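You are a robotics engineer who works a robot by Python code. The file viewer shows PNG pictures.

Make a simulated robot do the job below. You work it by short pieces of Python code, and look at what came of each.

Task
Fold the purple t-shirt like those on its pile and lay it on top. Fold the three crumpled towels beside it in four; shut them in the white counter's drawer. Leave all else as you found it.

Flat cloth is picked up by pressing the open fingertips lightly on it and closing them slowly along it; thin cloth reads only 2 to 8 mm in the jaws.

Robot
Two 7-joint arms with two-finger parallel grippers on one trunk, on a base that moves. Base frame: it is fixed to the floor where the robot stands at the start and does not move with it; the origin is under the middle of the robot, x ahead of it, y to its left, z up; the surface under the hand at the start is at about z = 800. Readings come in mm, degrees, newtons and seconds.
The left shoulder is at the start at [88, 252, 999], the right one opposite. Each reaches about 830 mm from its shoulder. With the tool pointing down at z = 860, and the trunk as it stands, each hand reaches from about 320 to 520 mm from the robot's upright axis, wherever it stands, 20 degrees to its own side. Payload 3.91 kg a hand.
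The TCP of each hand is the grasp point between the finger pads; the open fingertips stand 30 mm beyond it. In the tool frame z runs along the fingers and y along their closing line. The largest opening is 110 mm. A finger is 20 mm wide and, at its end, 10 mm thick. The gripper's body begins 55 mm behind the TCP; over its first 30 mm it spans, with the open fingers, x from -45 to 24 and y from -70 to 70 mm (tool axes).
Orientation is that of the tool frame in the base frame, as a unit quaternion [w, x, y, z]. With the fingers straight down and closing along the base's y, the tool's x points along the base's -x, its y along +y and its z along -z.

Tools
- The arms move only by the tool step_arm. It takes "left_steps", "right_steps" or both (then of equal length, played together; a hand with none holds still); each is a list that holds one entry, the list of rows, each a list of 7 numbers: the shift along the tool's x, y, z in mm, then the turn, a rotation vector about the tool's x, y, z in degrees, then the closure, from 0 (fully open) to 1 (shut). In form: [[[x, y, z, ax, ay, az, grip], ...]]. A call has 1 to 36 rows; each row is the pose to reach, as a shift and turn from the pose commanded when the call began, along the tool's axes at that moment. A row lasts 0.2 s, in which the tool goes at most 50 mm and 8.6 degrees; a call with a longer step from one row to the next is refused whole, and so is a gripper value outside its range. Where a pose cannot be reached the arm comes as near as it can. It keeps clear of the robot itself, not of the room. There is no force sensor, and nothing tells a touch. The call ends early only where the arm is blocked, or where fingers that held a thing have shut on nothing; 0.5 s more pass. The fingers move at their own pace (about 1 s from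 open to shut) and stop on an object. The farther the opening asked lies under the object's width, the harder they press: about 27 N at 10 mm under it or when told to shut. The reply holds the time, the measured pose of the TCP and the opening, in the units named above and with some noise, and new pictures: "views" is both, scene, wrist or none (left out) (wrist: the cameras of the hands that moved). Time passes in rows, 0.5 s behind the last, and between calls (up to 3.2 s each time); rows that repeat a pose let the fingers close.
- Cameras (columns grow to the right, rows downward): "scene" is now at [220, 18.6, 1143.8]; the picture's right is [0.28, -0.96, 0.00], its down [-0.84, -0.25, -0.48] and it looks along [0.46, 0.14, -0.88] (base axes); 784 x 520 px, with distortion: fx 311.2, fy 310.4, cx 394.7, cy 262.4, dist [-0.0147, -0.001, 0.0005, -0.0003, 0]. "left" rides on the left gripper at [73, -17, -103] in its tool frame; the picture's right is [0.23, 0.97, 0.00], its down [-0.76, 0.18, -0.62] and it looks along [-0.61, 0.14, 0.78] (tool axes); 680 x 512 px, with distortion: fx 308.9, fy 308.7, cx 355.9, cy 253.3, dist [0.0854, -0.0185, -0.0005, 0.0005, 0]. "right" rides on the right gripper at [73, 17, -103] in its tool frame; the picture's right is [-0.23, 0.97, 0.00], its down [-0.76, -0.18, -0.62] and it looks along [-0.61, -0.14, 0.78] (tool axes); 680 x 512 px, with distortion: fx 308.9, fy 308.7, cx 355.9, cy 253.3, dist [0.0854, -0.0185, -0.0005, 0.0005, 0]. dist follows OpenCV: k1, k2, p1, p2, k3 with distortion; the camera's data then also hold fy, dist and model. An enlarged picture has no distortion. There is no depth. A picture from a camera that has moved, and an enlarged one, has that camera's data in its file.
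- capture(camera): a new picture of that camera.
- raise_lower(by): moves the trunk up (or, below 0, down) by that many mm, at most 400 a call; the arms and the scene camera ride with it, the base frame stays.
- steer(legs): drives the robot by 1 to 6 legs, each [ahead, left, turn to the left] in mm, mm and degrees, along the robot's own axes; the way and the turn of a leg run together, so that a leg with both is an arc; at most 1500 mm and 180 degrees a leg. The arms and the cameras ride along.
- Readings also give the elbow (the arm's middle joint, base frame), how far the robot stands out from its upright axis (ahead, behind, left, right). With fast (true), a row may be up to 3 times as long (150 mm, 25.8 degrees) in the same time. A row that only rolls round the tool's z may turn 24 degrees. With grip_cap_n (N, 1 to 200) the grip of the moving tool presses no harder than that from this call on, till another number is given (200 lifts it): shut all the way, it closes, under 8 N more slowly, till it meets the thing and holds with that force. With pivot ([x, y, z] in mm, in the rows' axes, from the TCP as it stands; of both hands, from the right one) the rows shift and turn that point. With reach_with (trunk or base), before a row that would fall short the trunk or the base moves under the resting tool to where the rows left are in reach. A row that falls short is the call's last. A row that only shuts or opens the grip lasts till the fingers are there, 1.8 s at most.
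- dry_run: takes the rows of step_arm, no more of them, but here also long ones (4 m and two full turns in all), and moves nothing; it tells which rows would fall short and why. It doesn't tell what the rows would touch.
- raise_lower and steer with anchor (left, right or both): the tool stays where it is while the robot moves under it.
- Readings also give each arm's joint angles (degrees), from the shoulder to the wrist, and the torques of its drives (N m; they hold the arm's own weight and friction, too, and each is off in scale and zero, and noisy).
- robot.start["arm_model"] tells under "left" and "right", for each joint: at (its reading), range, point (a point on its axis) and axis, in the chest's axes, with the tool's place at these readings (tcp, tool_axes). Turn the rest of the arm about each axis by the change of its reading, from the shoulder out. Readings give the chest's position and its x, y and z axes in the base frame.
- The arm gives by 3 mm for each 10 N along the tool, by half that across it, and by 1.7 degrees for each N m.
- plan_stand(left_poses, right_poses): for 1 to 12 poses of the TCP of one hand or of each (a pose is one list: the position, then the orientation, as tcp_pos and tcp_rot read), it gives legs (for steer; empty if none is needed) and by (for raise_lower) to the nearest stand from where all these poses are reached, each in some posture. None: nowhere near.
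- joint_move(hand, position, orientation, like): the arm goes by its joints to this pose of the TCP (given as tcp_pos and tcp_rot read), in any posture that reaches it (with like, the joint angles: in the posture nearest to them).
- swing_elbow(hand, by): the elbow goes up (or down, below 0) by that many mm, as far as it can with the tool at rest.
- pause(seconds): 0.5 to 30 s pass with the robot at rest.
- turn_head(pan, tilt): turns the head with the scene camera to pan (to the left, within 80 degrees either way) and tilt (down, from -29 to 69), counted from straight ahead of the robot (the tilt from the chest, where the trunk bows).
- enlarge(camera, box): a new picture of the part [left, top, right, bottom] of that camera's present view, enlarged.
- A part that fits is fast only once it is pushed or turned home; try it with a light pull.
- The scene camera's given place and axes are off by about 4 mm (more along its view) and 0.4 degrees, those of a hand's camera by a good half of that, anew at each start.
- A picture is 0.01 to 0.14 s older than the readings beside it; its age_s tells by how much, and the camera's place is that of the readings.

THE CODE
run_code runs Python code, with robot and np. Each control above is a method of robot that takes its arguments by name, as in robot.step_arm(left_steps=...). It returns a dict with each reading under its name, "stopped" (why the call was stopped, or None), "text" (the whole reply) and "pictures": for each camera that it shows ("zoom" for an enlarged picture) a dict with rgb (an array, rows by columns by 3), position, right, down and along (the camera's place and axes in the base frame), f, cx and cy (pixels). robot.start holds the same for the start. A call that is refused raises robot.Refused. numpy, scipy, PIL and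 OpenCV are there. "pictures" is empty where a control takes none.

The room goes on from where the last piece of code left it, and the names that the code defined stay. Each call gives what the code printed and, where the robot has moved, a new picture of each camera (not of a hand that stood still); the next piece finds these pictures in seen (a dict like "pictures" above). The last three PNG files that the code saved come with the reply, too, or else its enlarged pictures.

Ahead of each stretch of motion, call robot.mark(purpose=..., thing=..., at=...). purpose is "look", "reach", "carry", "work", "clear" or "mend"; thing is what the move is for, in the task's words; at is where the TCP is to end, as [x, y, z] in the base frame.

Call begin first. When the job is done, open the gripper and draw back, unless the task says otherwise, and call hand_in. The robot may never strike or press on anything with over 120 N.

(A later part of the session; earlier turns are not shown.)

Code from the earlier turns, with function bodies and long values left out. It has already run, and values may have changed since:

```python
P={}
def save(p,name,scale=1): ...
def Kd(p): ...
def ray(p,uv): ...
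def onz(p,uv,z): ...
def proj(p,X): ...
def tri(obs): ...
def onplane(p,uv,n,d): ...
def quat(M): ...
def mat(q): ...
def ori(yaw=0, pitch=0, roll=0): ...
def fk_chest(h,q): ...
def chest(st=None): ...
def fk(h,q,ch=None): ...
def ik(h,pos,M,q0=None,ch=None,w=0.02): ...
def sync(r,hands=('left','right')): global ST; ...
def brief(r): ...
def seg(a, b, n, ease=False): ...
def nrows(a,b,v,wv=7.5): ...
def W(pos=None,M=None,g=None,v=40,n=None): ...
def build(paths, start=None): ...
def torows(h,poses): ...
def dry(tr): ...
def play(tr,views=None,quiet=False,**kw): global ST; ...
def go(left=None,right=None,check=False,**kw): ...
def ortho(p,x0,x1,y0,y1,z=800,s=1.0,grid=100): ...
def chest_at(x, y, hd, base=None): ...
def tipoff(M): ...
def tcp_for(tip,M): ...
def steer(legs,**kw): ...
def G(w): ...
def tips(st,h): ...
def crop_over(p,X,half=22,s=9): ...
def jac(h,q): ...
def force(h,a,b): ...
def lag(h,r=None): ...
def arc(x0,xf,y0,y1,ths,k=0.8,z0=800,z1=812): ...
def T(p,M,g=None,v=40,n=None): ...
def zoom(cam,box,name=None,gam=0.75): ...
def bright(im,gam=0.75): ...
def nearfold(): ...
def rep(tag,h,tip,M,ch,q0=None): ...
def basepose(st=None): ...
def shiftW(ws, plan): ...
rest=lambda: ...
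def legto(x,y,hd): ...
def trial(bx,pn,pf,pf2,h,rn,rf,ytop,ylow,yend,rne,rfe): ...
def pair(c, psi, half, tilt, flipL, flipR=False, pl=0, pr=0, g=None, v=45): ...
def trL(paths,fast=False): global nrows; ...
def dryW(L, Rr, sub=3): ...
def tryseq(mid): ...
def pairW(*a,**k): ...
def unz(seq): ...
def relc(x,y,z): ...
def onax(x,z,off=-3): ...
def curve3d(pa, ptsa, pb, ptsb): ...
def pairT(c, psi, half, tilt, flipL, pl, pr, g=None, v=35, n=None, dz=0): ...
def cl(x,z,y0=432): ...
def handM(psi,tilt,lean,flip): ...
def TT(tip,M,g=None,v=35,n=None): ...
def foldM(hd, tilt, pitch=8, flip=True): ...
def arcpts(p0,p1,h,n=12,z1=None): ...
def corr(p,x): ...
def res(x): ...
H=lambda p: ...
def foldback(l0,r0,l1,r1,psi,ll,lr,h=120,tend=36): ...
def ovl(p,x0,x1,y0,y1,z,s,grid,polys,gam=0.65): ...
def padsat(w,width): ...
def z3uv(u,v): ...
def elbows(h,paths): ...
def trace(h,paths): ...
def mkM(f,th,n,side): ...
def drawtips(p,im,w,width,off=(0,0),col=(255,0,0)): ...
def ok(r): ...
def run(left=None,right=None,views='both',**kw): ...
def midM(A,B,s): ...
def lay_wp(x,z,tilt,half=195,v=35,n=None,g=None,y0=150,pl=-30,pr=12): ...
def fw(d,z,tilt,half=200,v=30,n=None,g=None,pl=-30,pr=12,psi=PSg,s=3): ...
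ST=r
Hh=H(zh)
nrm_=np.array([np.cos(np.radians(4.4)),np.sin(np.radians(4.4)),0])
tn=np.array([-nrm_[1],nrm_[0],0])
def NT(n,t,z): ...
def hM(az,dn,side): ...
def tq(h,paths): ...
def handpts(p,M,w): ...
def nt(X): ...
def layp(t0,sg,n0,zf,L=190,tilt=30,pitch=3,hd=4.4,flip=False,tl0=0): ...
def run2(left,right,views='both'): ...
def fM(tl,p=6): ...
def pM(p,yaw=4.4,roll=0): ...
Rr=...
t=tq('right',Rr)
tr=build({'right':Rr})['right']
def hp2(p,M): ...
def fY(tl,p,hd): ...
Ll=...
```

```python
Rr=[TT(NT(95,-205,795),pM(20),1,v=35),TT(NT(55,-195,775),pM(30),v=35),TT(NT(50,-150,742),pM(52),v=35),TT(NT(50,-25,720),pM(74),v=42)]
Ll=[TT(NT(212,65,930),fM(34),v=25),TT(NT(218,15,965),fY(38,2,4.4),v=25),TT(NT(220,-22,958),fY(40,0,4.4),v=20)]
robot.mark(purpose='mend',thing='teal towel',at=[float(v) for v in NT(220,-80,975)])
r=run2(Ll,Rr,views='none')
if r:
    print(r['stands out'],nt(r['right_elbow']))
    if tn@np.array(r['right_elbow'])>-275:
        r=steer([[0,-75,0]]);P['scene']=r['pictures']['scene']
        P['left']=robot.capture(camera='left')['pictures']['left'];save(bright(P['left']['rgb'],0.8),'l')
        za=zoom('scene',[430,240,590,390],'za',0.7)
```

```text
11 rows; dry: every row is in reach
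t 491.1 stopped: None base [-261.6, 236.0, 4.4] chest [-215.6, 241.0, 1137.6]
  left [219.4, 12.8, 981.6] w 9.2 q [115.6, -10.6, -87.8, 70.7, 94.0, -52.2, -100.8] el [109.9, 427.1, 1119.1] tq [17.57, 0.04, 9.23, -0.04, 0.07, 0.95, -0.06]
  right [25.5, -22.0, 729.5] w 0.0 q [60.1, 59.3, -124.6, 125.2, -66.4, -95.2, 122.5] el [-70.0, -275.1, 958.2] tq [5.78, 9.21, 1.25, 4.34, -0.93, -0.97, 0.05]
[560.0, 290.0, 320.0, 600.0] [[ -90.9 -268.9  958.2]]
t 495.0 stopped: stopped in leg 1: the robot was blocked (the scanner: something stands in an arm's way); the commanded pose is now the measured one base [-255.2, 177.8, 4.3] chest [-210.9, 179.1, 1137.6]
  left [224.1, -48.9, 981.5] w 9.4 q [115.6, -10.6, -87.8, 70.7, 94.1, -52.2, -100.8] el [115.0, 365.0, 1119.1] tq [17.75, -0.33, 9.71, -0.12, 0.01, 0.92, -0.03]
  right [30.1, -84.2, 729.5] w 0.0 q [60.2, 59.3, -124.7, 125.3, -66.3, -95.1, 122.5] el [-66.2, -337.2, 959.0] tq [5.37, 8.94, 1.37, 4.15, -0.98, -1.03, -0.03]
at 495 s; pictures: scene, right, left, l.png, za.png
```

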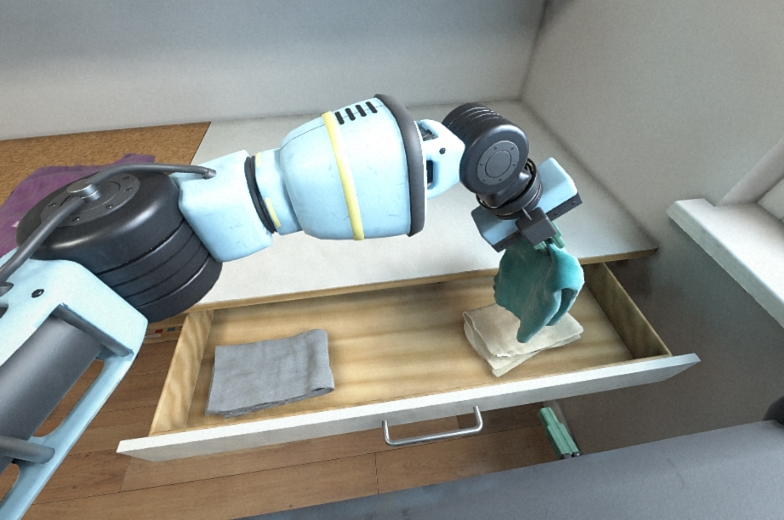

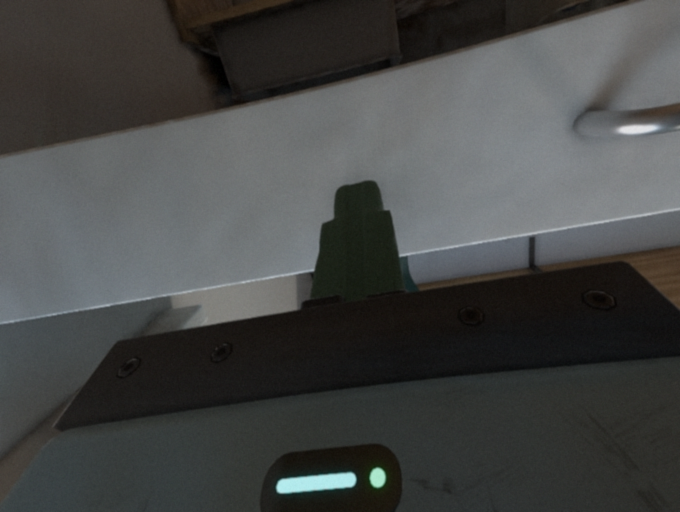

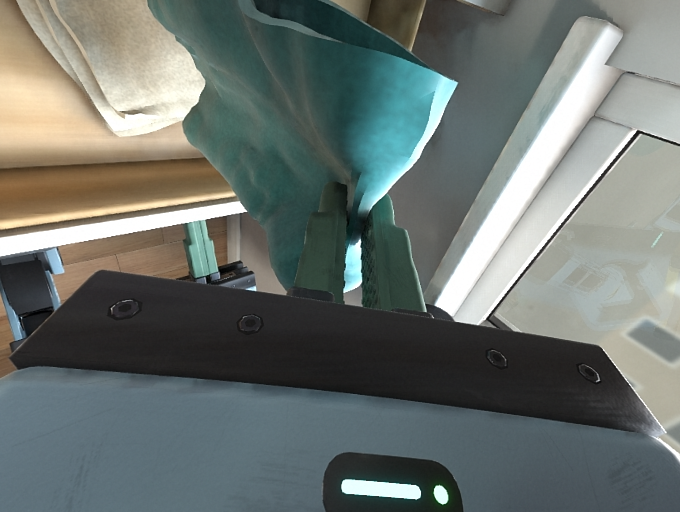

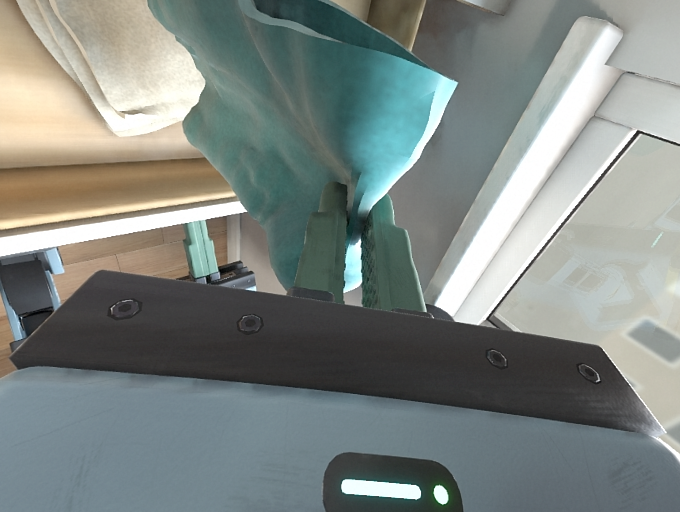

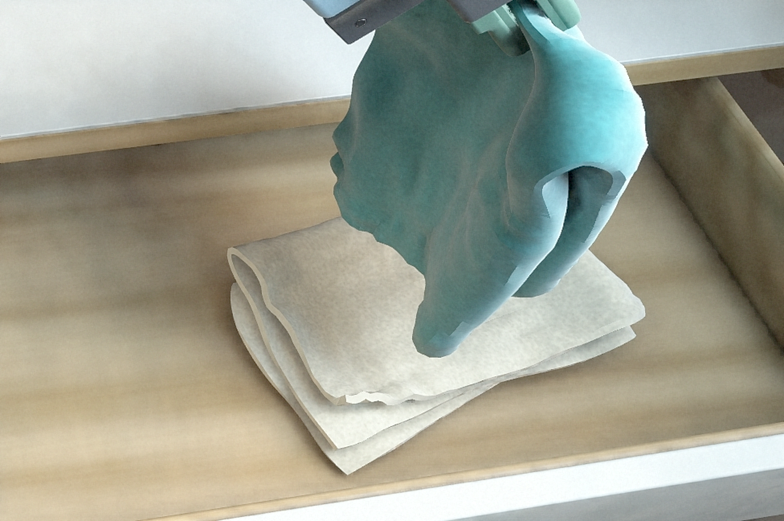

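```python
A=H(za);pl=P['left']
print(nt(tips(ST,'left').reshape(-1,3).mean(0)))
for nm,a,b in[('teal near',(420,350),(183,124)),('teal far',(335,175),(150,8)),('beige top near corner',(335,401),(122,112)),('beige bottom near',(347,473),(118,136))]:
    X,e=tri([(A,a),(pl,b)]);print(nm,nt(X),e)
print('teal far',[nt(onz(A,(345,215),z))[0] for z in(750,765)],'beige far',[nt(onz(A,q,720))[0] for q in[(232,250),(340,218)]])
```

```text
[[219.8 -85.2 958.5]]
teal near [[175.7 -78.4 746. ]] [2.7, 2.7]
teal far [[260.2 -51.5 797.9]] [0.0, 0.0]
beige top near corner [[170.1 -41.3 704.7]] [0.2, 0.2]
beige bottom near [[138.2 -39.9 680.4]] [2.7, 2.7]
teal far [array([261.9, -69.9, 750. ]), array([253.3, -62.9, 765. ])] beige far [array([265.6,  -7.1, 720. ]), array([277.5, -79.9, 720. ])]
at 495 s; pictures: none, as the robot has not moved
```

```python
zb=zoom('scene',[480,255,560,350],'zb',0.55)
zl=zoom('left',[110,0,330,200],'zl',0.6)
```

```text
at 495 s; pictures: zb.png, zl.png
```

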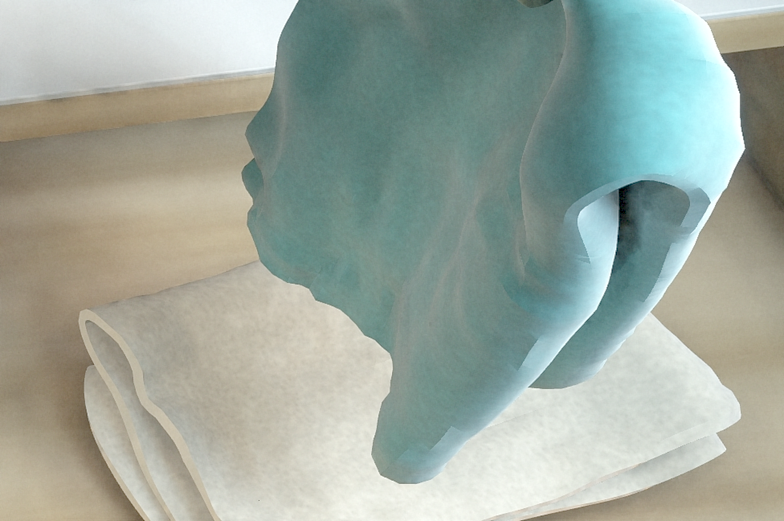

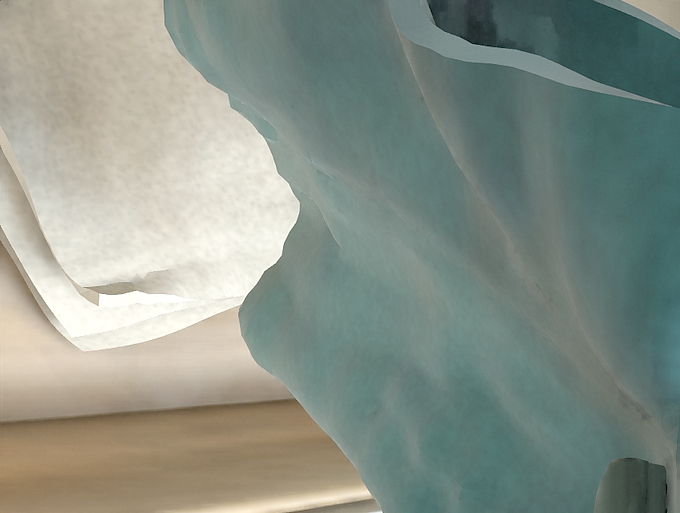

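```python
B=H(zb)
for nm,a,b in[('near',(378,455),(240,315)),('mid',(390,356),(299,205)),('step',(305,288),(230,98)),('far',(250,240),(168,30))]:
    X,e=tri([(B,a),(zl,b)]);print(nm,nt(X),e)
for p_,tl in[(-8,42),(-12,46)]:
    M=fY(tl,p_,4.4);go(left=[TT(NT(228,-85,950),M),TT(NT(228,-85,915),M)],check=True)
```

```text
near [[178.6 -75.4 754. ]] [2.3, 2.3]
mid [[213.6 -95.1 754.7]] [1.5, 1.5]
step [[241.9 -74.6 760.1]] [0.2, 0.2]
far [[257.3 -57.2 772.6]] [0.5, 0.5]
3 rows; dry: every row is in reach
3 rows; dry: every row is in reach
at 495 s; pictures: scene
```

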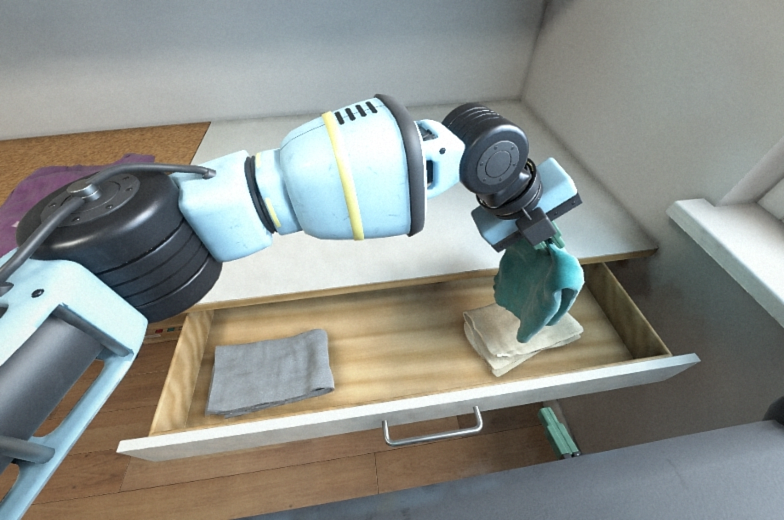

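```python
Ll=[TT(NT(228,-94,920),fY(42,-6,4.4),v=20),TT(NT(228,-82,904),fY(42,-6,4.4),v=12),TT(NT(226,-20,893),fY(39,-5,4.4),v=20),TT(NT(220,50,858),fY(34,-1,4.4),v=26),TT(NT(214,105,815),fY(30,3,4.4),v=28)]
r=run(left=Ll)
za=zoom('scene',[380,270,560,400],'za',0.7)
```

```text
15 rows; dry: every row is in reach
t 498.4 stopped: None base [-255.2, 177.8, 4.3] chest [-211.1, 179.3, 1138.0]
  left [201.9, 135.3, 838.6] w 9.2 q [108.0, 16.1, -100.5, 98.7, 78.2, -48.4, -94.1] el [104.1, 520.2, 1069.0] tq [17.63, -0.93, 9.33, 0.12, -0.07, 0.39, -0.04]
  right [30.1, -84.1, 729.5] w 0.0 q [60.2, 59.3, -124.7, 125.2, -66.3, -95.1, 122.6] el [-66.2, -337.2, 959.0] tq [5.4, 8.31, 1.32, 4.12, -1.0, -1.13, -0.05]
at 498 s; pictures: scene, left, za.png
```

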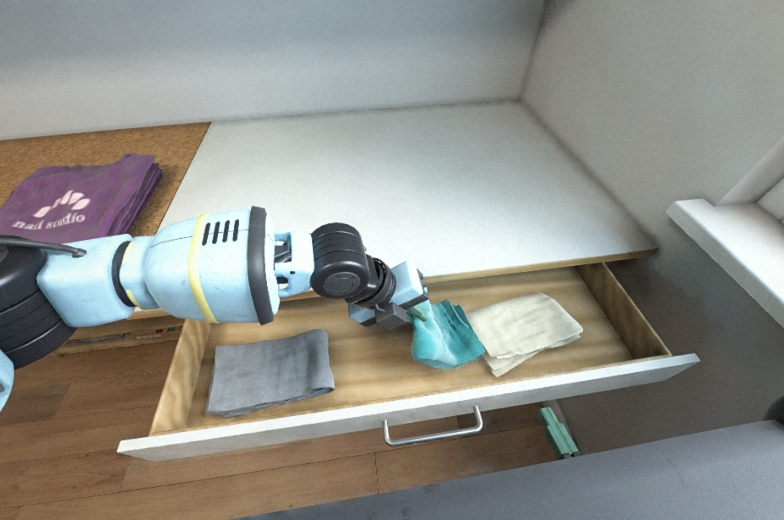

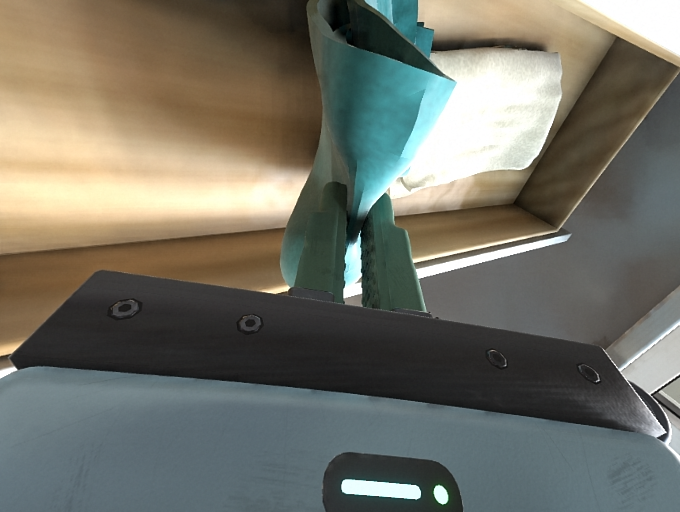

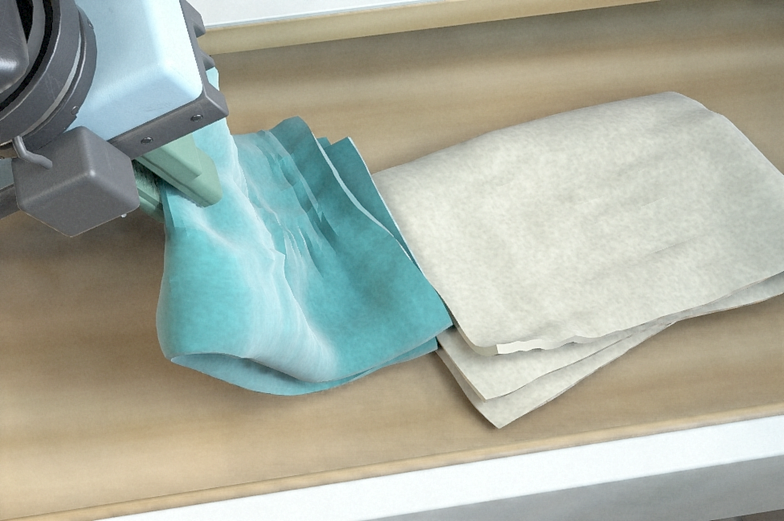

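```python
Ll=[TT(NT(210,165,772),fY(30,7,4.4),v=28),TT(NT(207,208,732),fY(33,10,4.4),v=22),TT(NT(207,222,710),fY(35,10,4.4),v=12)]
tr=build({'left':Ll})['left'];print([int((handpts(p,M,30)@nrm_).max()) for p,M,g in tr]);print(nt(handpts(tr[-1][0],tr[-1][1],30))[[0,2,4,6,-4,-3,-2,-1]])
r=run(left=Ll)
za=zoom('scene',[320,280,540,410],'za',0.7)
```

```text
[299, 295, 291, 288, 284, 281, 281, 281, 281]
[[148.3 321.7 730.4]
 [148.3 207.1 810.7]
 [216.2 328.6 740.2]
 [216.2 213.9 820.5]
 [281.8 325.2 787.7]
 [273.1 353.5 828. ]
 [281.8 259.7 833.6]
 [273.1 287.9 873.9]]
9 rows; dry: every row is in reach
t 501.7 stopped: None base [-255.2, 177.8, 4.3] chest [-210.8, 179.1, 1137.1]
  left [183.0, 252.7, 732.2] w 9.2 q [96.6, 34.8, -107.7, 105.5, 56.9, -31.8, -93.3] el [41.9, 618.0, 1016.0] tq [15.53, 1.58, 8.11, 2.23, -0.25, 0.54, 0.05]
  right [29.9, -84.1, 729.2] w 0.0 q [60.2, 59.4, -124.7, 125.4, -66.3, -95.1, 122.5] el [-66.1, -337.1, 958.1] tq [6.1, 9.35, 1.34, 4.57, -1.07, -1.1, -0.07]
at 502 s; pictures: scene, left, za.png
```

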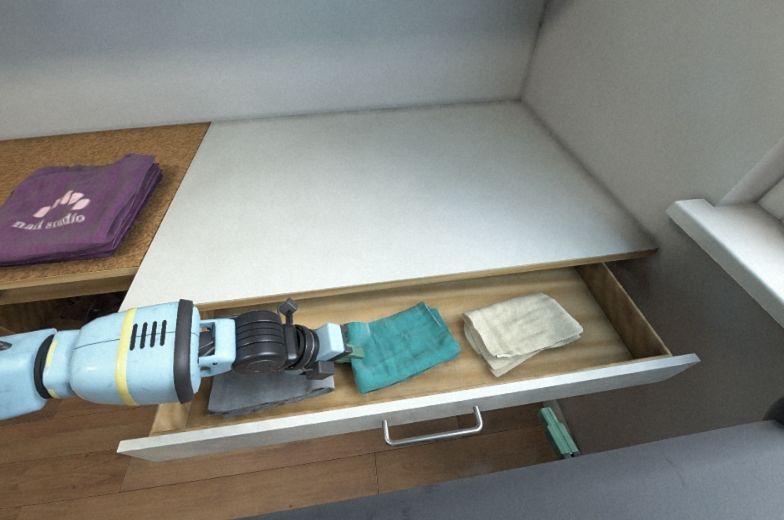

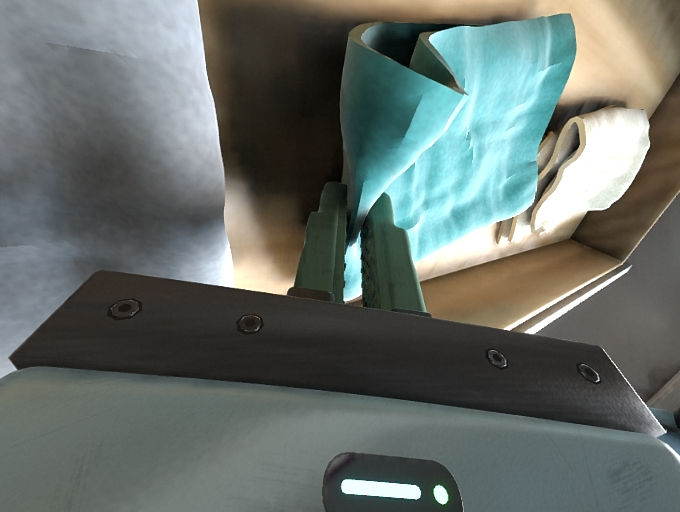

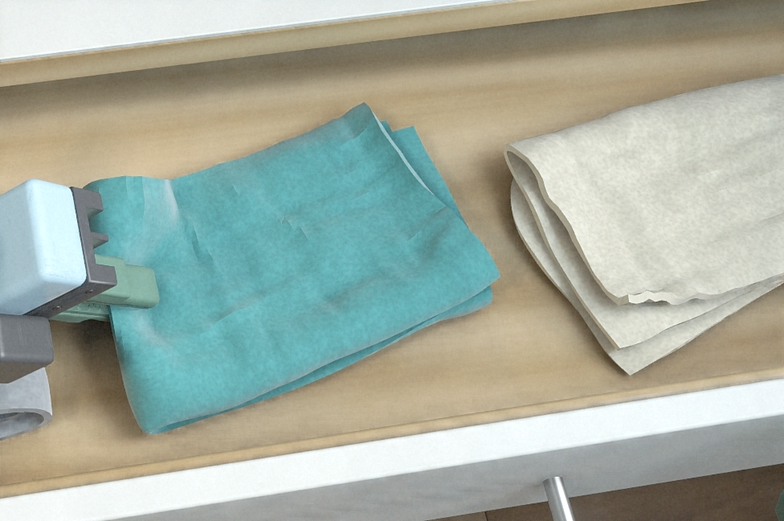

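```python
M1=fY(35,10,4.4);pe=NT(207,222,710)
Ll=[TT(pe+[0,0,2],M1,G(30),n=3),TT(pe-62*M1[:,2]+[0,0,4],M1,v=22),TT(NT(185,340,860),fY(20,10,4.4),G(40),v=42),TT(NT(170,440,930),fY(8,12,4.4),v=42)]
robot.mark(purpose='clear',thing='teal towel',at=[float(v) for v in Ll[-1]['pos']])
r=run(left=Ll,views='none')
robot.mark(purpose='reach',thing="white counter's drawer",at=[float(v) for v in NT(55,-10,723)])
r=steer([[0,80,0]]);P['scene']=r['pictures']['scene']
za=zoom('scene',[200,260,680,440],'za',0.8)
save(bright(ortho(H(P['scene']),60,380,-380,580,z=697,s=1.2,grid=50),0.9),'o')
```

```text
12 rows; dry: every row is in reach
t 505.4 stopped: None base [-255.2, 177.8, 4.3] chest [-211.4, 179.3, 1139.5]
  left [128.1, 455.7, 957.1] w 40.6 q [133.3, 66.7, -105.4, 134.7, 85.4, -73.0, -110.3] el [-80.9, 736.9, 1166.0] tq [11.16, -2.16, 7.73, -0.73, -0.32, 0.17, 0.01]
  right [30.0, -84.0, 729.4] w 0.0 q [60.1, 59.1, -124.7, 124.9, -66.2, -95.1, 122.7] el [-66.0, -336.0, 958.7] tq [5.68, 9.06, 1.46, 4.42, -0.97, -1.12, -0.15]
t 506.6 stopped: None base [-265.0, 253.7, 3.9] chest [-217.6, 261.8, 1139.4]
  left [122.2, 537.5, 956.7] w 40.6 q [133.2, 66.6, -105.5, 134.7, 85.3, -73.1, -110.2] el [-86.2, 817.0, 1166.1] tq [10.7, -2.07, 7.52, -1.04, -0.22, 0.38, -0.02]
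  right [24.1, -2.1, 730.1] w 0.0 q [60.1, 59.1, -124.7, 124.9, -66.2, -95.1, 122.7] el [-71.0, -256.2, 959.1] tq [4.82, 8.93, 1.47, 4.12, -0.88, -1.17, -0.06]
at 507 s; pictures: scene, right, left, za.png, o.png
```

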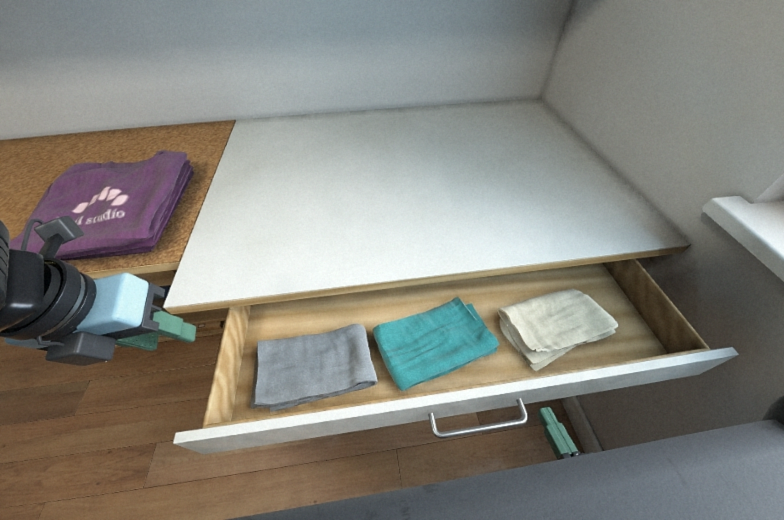

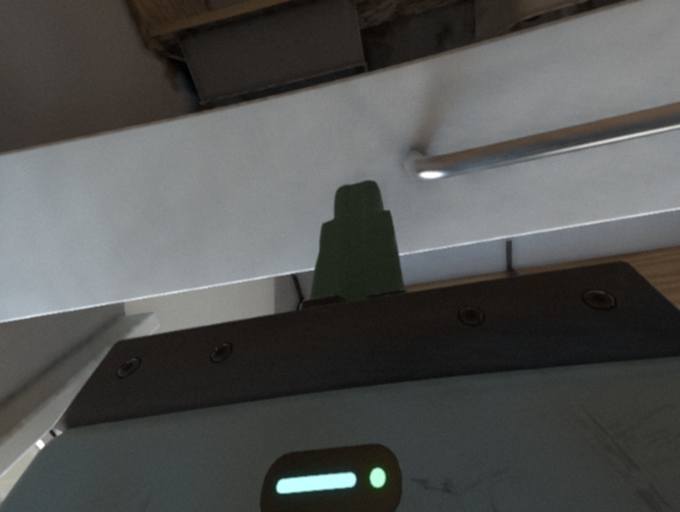

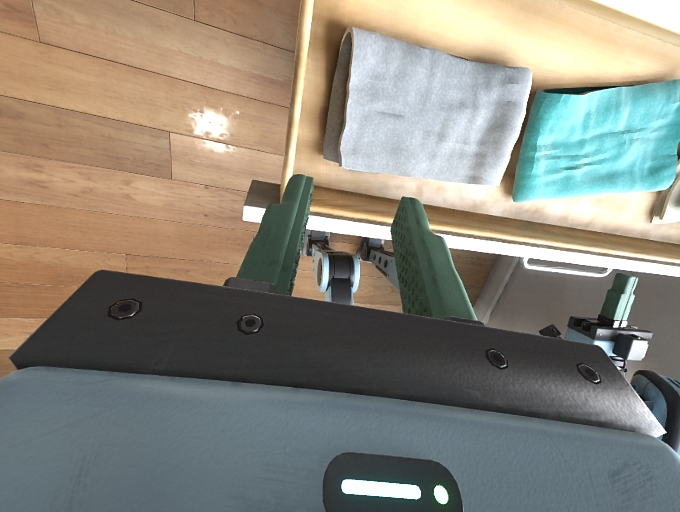

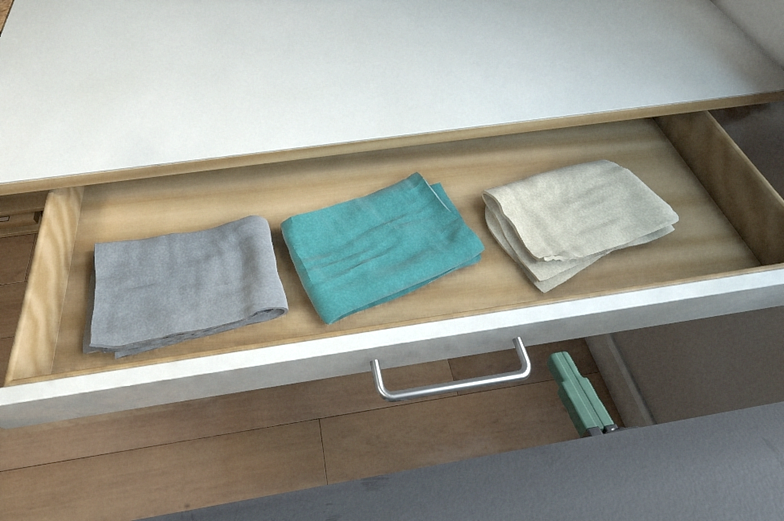

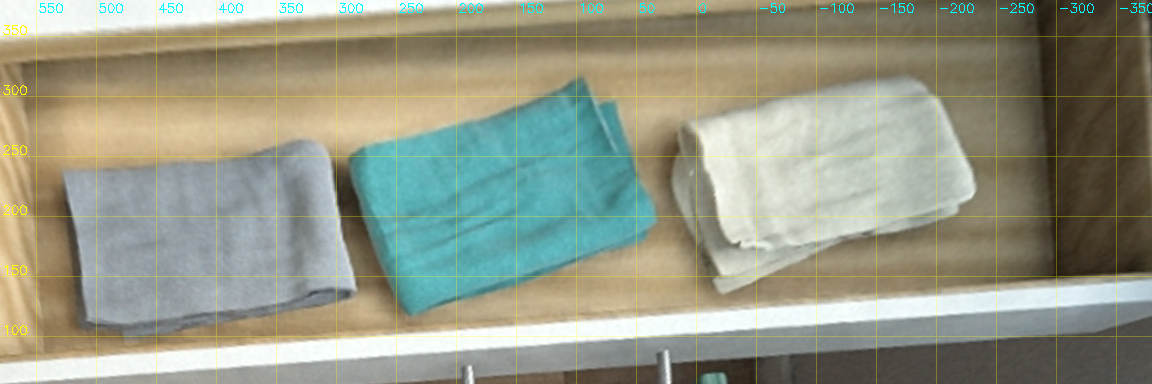

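```python
z1=zoom('left',[150,70,270,170],'z1',1.2)
z2=zoom('scene',[360,270,630,400],'z2',0.85)
z3=zoom('scene',[0,130,210,280],'z3',0.8)
print(nt(tips(ST,'right').reshape(-1,3)))
```

```text
[[ 49.9  -3.9 712.2]
 [ 50.  -13.9 712.2]
 [ 55.5 -13.9 731.4]
 [ 55.5  -3.9 731.4]
 [ 49.9  -3.9 712.2]
 [ 49.9   6.1 712.2]
 [ 55.4   6.1 731.4]
 [ 55.5  -3.9 731.4]]
at 507 s; pictures: z1.png, z2.png, z3.png
```

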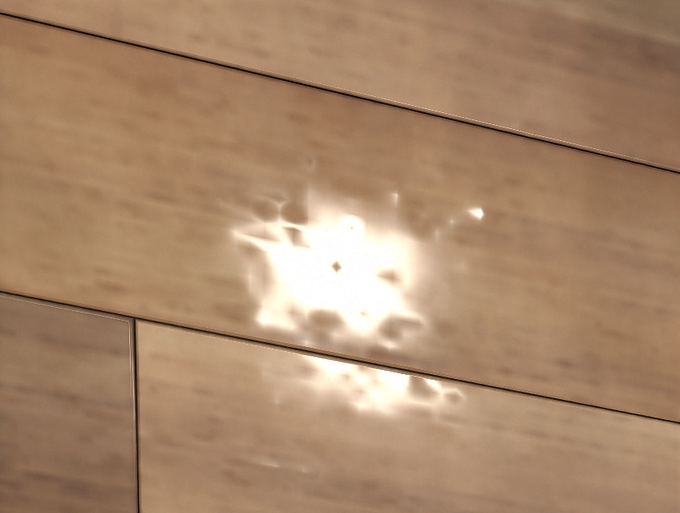

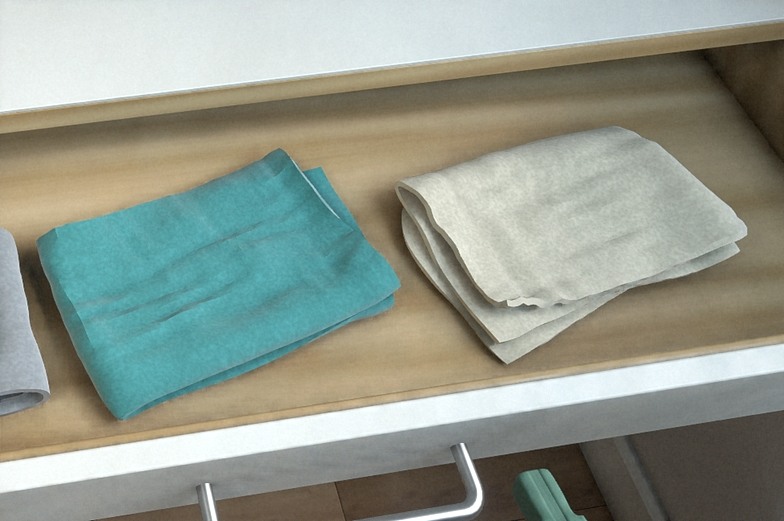

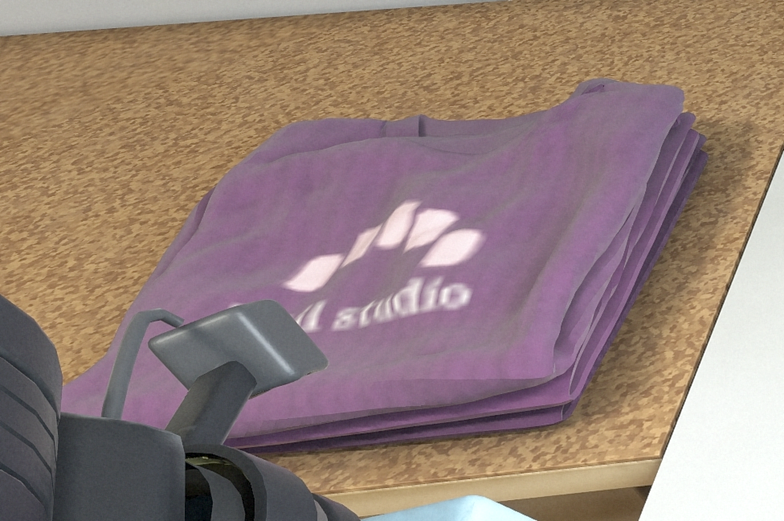

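```python
Mp=pM(78)
Rr=[TT(NT(76,-14,716),Mp,v=14),TT(NT(100,-14,716),Mp,v=12),TT(NT(320,-14,716),Mp,v=28),TT(NT(350,-14,716),Mp,v=10)]
t=tq('right',Rr);print('elbow',nt(t[:,3:6])[[0,5,-1]])
robot.mark(purpose='work',thing="white counter's drawer",at=[float(v) for v in TT(NT(358,-14,716),Mp)['pos']])
r=run(right=Rr);print(lag('right'),nt(tips(ST,'right').reshape(-1,3))[:,0].max())
za=zoom('scene',[330,230,700,360],'za',0.8)
```

```text
elbow [[ -87.1 -246.   960. ]
 [ -57.7 -241.3  971. ]
 [  16.9 -197.9  979. ]]
15 rows; dry: every row is in reach
t 510.0 stopped: None base [-265.0, 253.6, 3.9] chest [-217.7, 259.6, 1140.2]
  left [122.5, 535.6, 957.2] w 40.6 q [133.1, 66.5, -105.6, 134.6, 85.2, -73.0, -110.1] el [-86.2, 817.0, 1166.1] tq [11.15, -1.9, 7.8, -0.76, -0.28, 0.25, -0.05]
  right [322.9, 10.4, 721.6] w 0.0 q [78.6, 47.3, -105.6, 91.9, -44.5, -60.2, 129.1] el [22.8, -201.1, 971.0] tq [14.95, 6.96, 6.73, 1.13, -0.85, -1.08, -0.03]
(array([ 0.2, -0.4, -0.2]), array([0.2, 0.1, 0.3])) 354.2
at 510 s; pictures: scene, right, za.png
```

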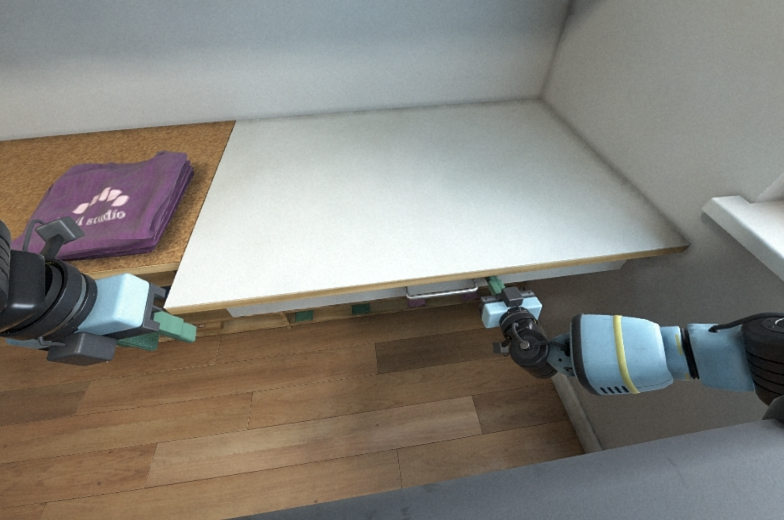

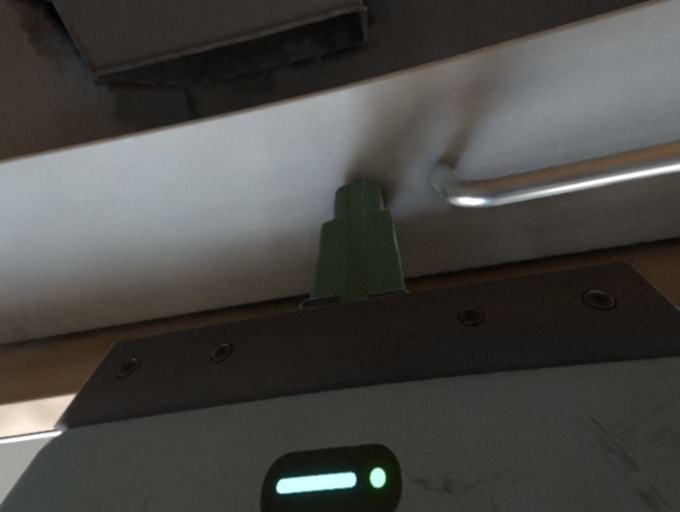

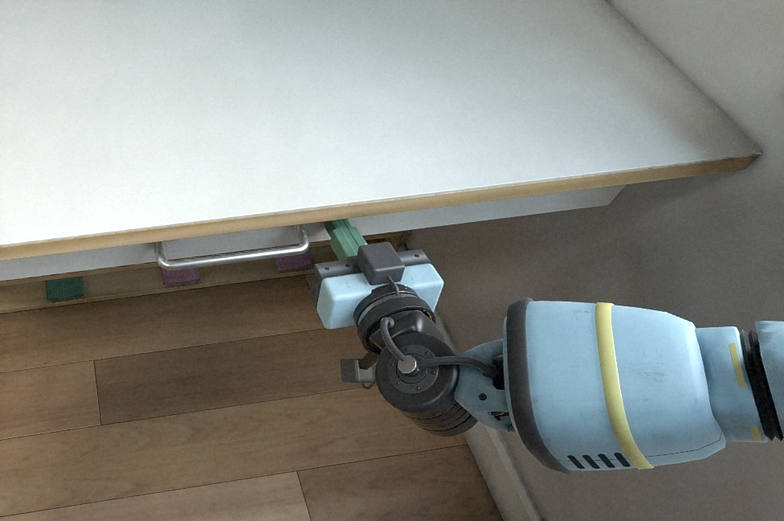

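```python
r=run(right=[TT(NT(362,-14,716),Mp,v=4)],views='wrist');l=lag('right');print(l,l[0]@nrm_,nt(tips(ST,'right').reshape(-1,3))[:,0].max())
```

```text
3 rows; dry: every row is in reach
t 510.9 stopped: None base [-265.4, 253.6, 3.9] chest [-220.5, 259.4, 1140.2]
  left [120.2, 535.3, 958.1] w 40.6 q [133.1, 66.5, -105.6, 134.6, 85.2, -73.0, -110.1] el [-86.2, 817.0, 1166.1] tq [10.78, -1.87, 7.84, -0.73, -0.22, 0.26, -0.01]
  right [323.2, 9.8, 721.6] w 0.0 q [78.5, 47.1, -105.2, 91.3, -44.7, -59.7, 129.2] el [23.0, -200.1, 969.1] tq [21.57, 5.05, 11.54, -2.76, -0.9, -0.98, 0.02]
(array([-11.5,  -1.9,  -0.2]), array([0.2, 0. , 0.3])) -11.611872804050538 354.5
at 511 s; pictures: scene
```

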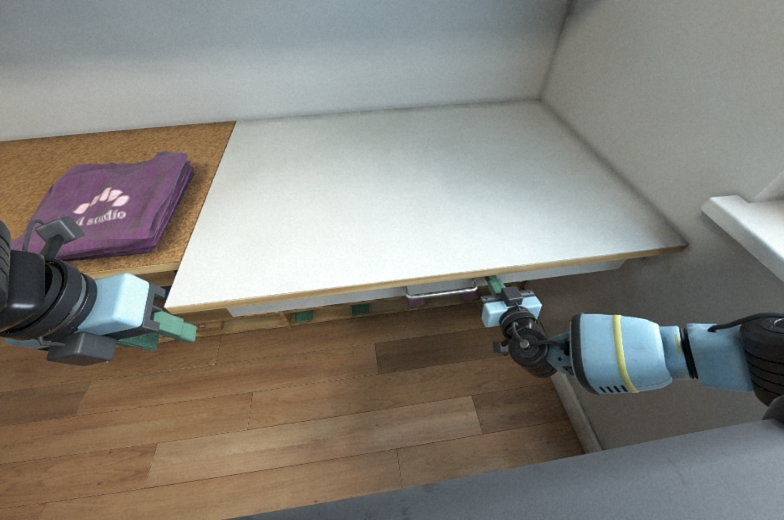

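```python
sync(ST,['right'])
Rr=[TT(NT(320,-14,716),Mp,v=15),TT(NT(200,-30,735),pM(72),G(70),v=35)]
robot.mark(purpose='clear',thing="white counter's drawer",at=[float(v) for v in Rr[-1]['pos']])
r=run(right=Rr)
zh=zoom('scene',[385,255,505,335],'zh',0.7)
zs=zoom('scene',[570,220,700,300],'zs',0.7)
```

```text
7 rows; dry: every row is in reach
t 512.7 stopped: None base [-265.0, 253.6, 3.9] chest [-217.5, 259.9, 1139.1]
  left [122.4, 535.6, 957.1] w 40.6 q [133.2, 66.6, -105.4, 134.7, 85.4, -73.1, -110.2] el [-86.2, 817.0, 1166.1] tq [11.04, -2.14, 7.98, -0.86, -0.33, 0.21, 0.0]
  right [186.2, -15.1, 743.5] w 70.4 q [74.9, 62.2, -112.0, 118.7, -46.0, -71.8, 122.0] el [-35.1, -261.2, 1000.0] tq [10.51, 7.77, 5.09, 2.35, -0.93, -0.98, 0.03]
at 513 s; pictures: scene, right, zh.png, zs.png
```

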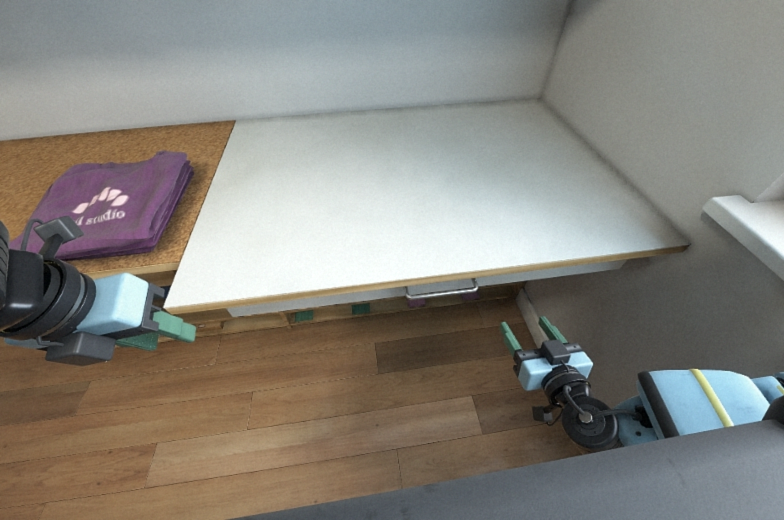

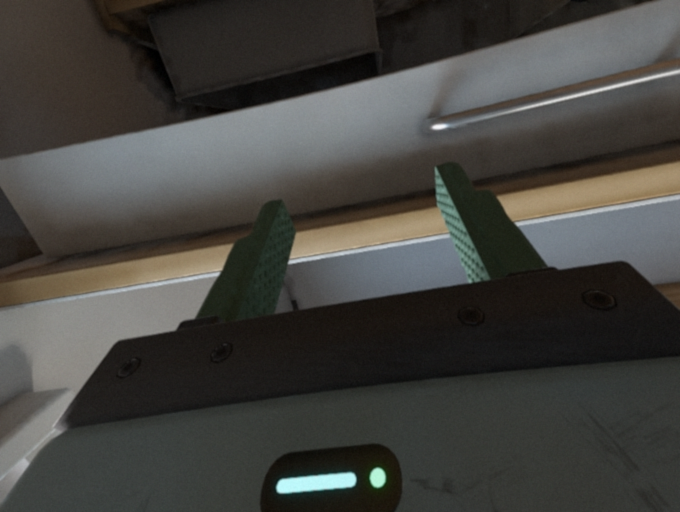

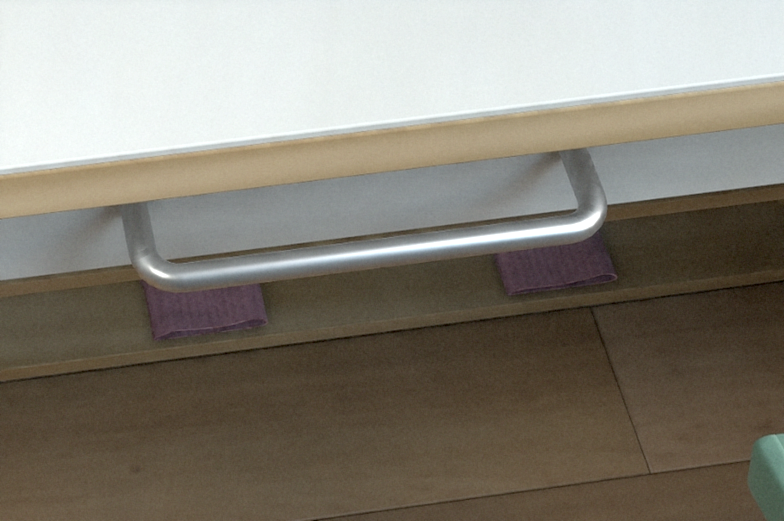

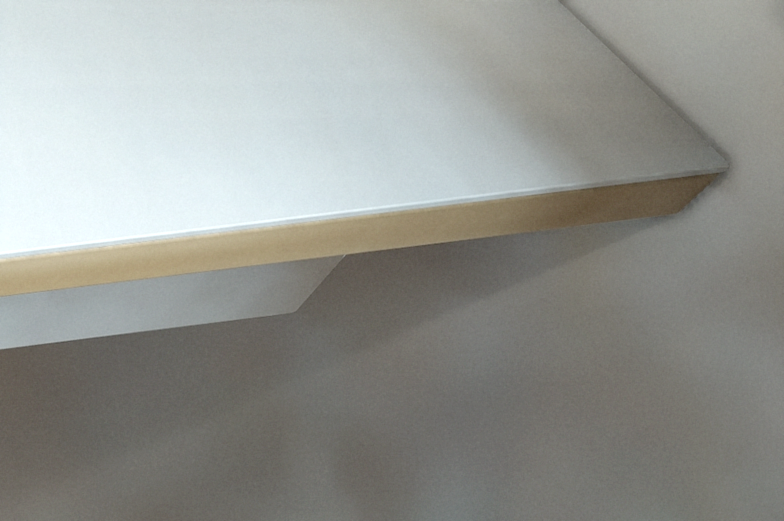

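```python
N=H(zh)
for nm,p,bar,edge in[('before',Hh,(385,292),(392,129)),('now',N,(380,257),(392,122))]:
    e_=nrm_@onz(p,edge,800)[0]
    print(nm,round(e_,1),[round(float(nrm_@onz(p,bar,z)[0]-e_),1) for z in(705,709,713)])
zr=zoom('right',[0,120,340,330],'zr',0.5)
zr2=zoom('right',[380,0,680,230],'zr2',0.5)
P['left']=robot.capture(camera='left')['pictures']['left'];save(bright(P['left']['rgb'],0.9),'l')
```

```text
before 311.4 [17.2, 14.2, 11.3]
now 313.5 [12.9, 10.3, 7.8]
at 513 s; pictures: zr.png, zr2.png, l.png
```

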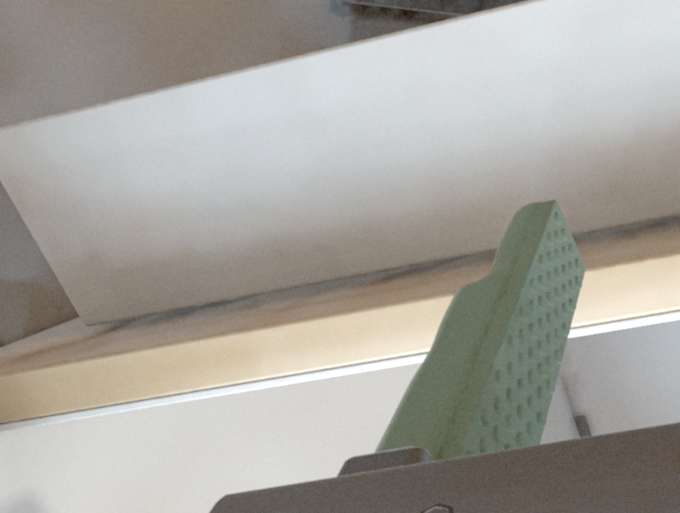

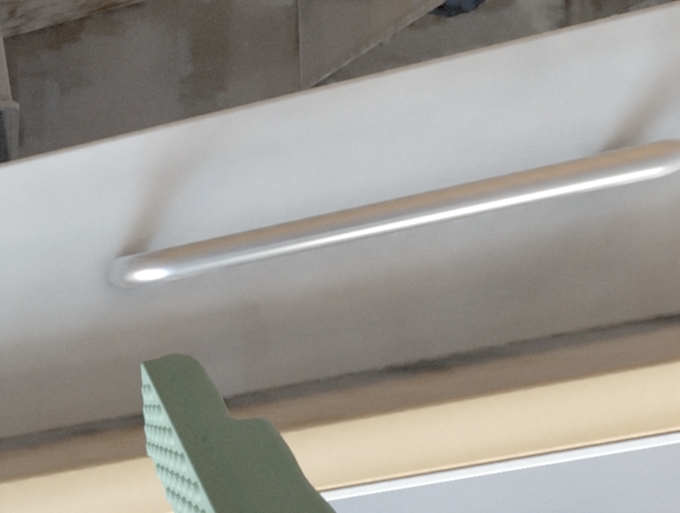

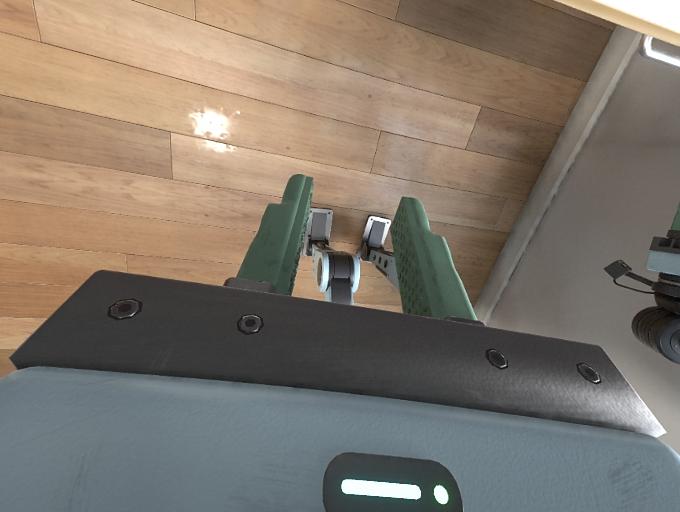

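```python
def prof(p,u,v0,v1):
    g=p['rgb'][:,u-6:u+7].astype(float);sl=-0.118
    rows=np.arange(v0,v1);out=np.mean([np.stack([np.interp(rows+sl*d,np.arange(g.shape[0]),g[:,d+6,c]) for c in range(3)],1) for d in range(-6,7)],0)
    return rows,out
for nm,p,v0,v1 in[('before',Hh,100,330),('now',N,95,300)]:
    rows,o=prof(p,385,v0,v1);gr=np.linalg.norm(np.gradient(o,axis=0),axis=1)
    pk_=[int(rows[i]) for i in range(2,len(rows)-2) if gr[i]==gr[max(0,i-3):i+4].max() and gr[i]>4.5];print(nm,p['position'].round(1),pk_)
save(np.vstack([Hh['rgb'][60:380,200:600],N['rgb'][60:380,200:600]]),'cmp',1.5)
```

```text
before [ -30.8  239.4 1165.8] [127, 133, 139, 188, 277, 281, 288, 295, 309]
now [ -67.9  255.5 1290.8] [123, 128, 170, 232, 237, 248, 253, 267]
at 513 s; pictures: cmp.png
```

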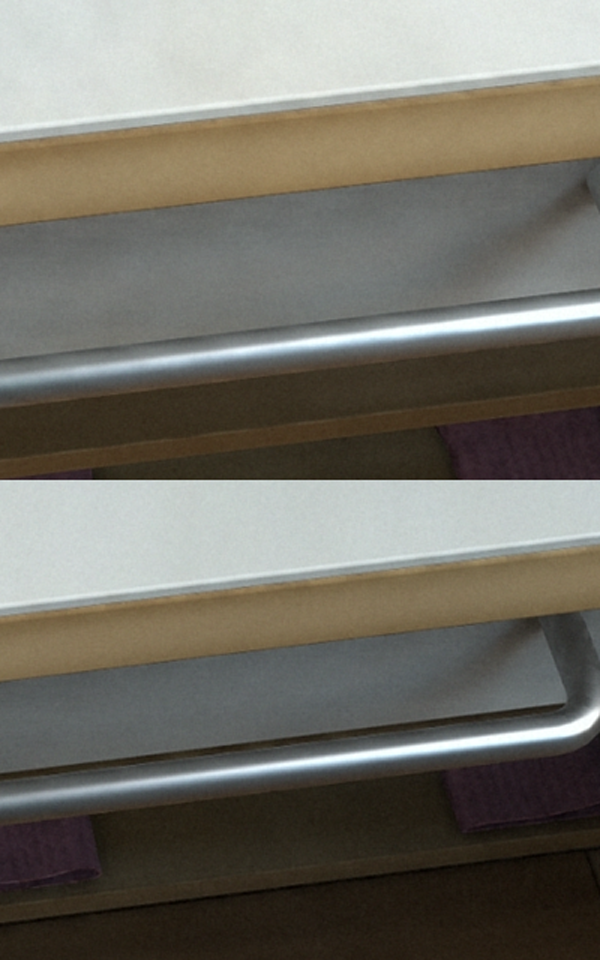

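```python
for nm,p,top,bot,bar,fb in[('before',Hh,127,188,293,282),('now',N,121,170,253,232)]:
    e_=nrm_@onz(p,(385,top),800)[0];zb_=onplane(p,(385,bot),nrm_,e_)[0][2]
    e2=nrm_@onz(p,(385,bot),775)[0]
    print(nm,'edge',round(e_,1),'band bottom z',zb_,'bar',[round(float(nrm_@onz(p,(385,bar),z)[0]-e2),1) for z in(709,715)],'front',[round(float(nrm_@onz(p,(385,fb),z)[0]-e2),1) for z in(664,672)])
```

```text
before edge 312.3 band bottom z 774.8 bar [13.1, 8.6] front [50.9, 45.0]
now edge 314.2 band bottom z 774.1 bar [11.6, 7.9] front [49.7, 44.5]
at 513 s; pictures: none, as the robot has not moved
```

Request:
hand_in()

```text
Handed in.
```

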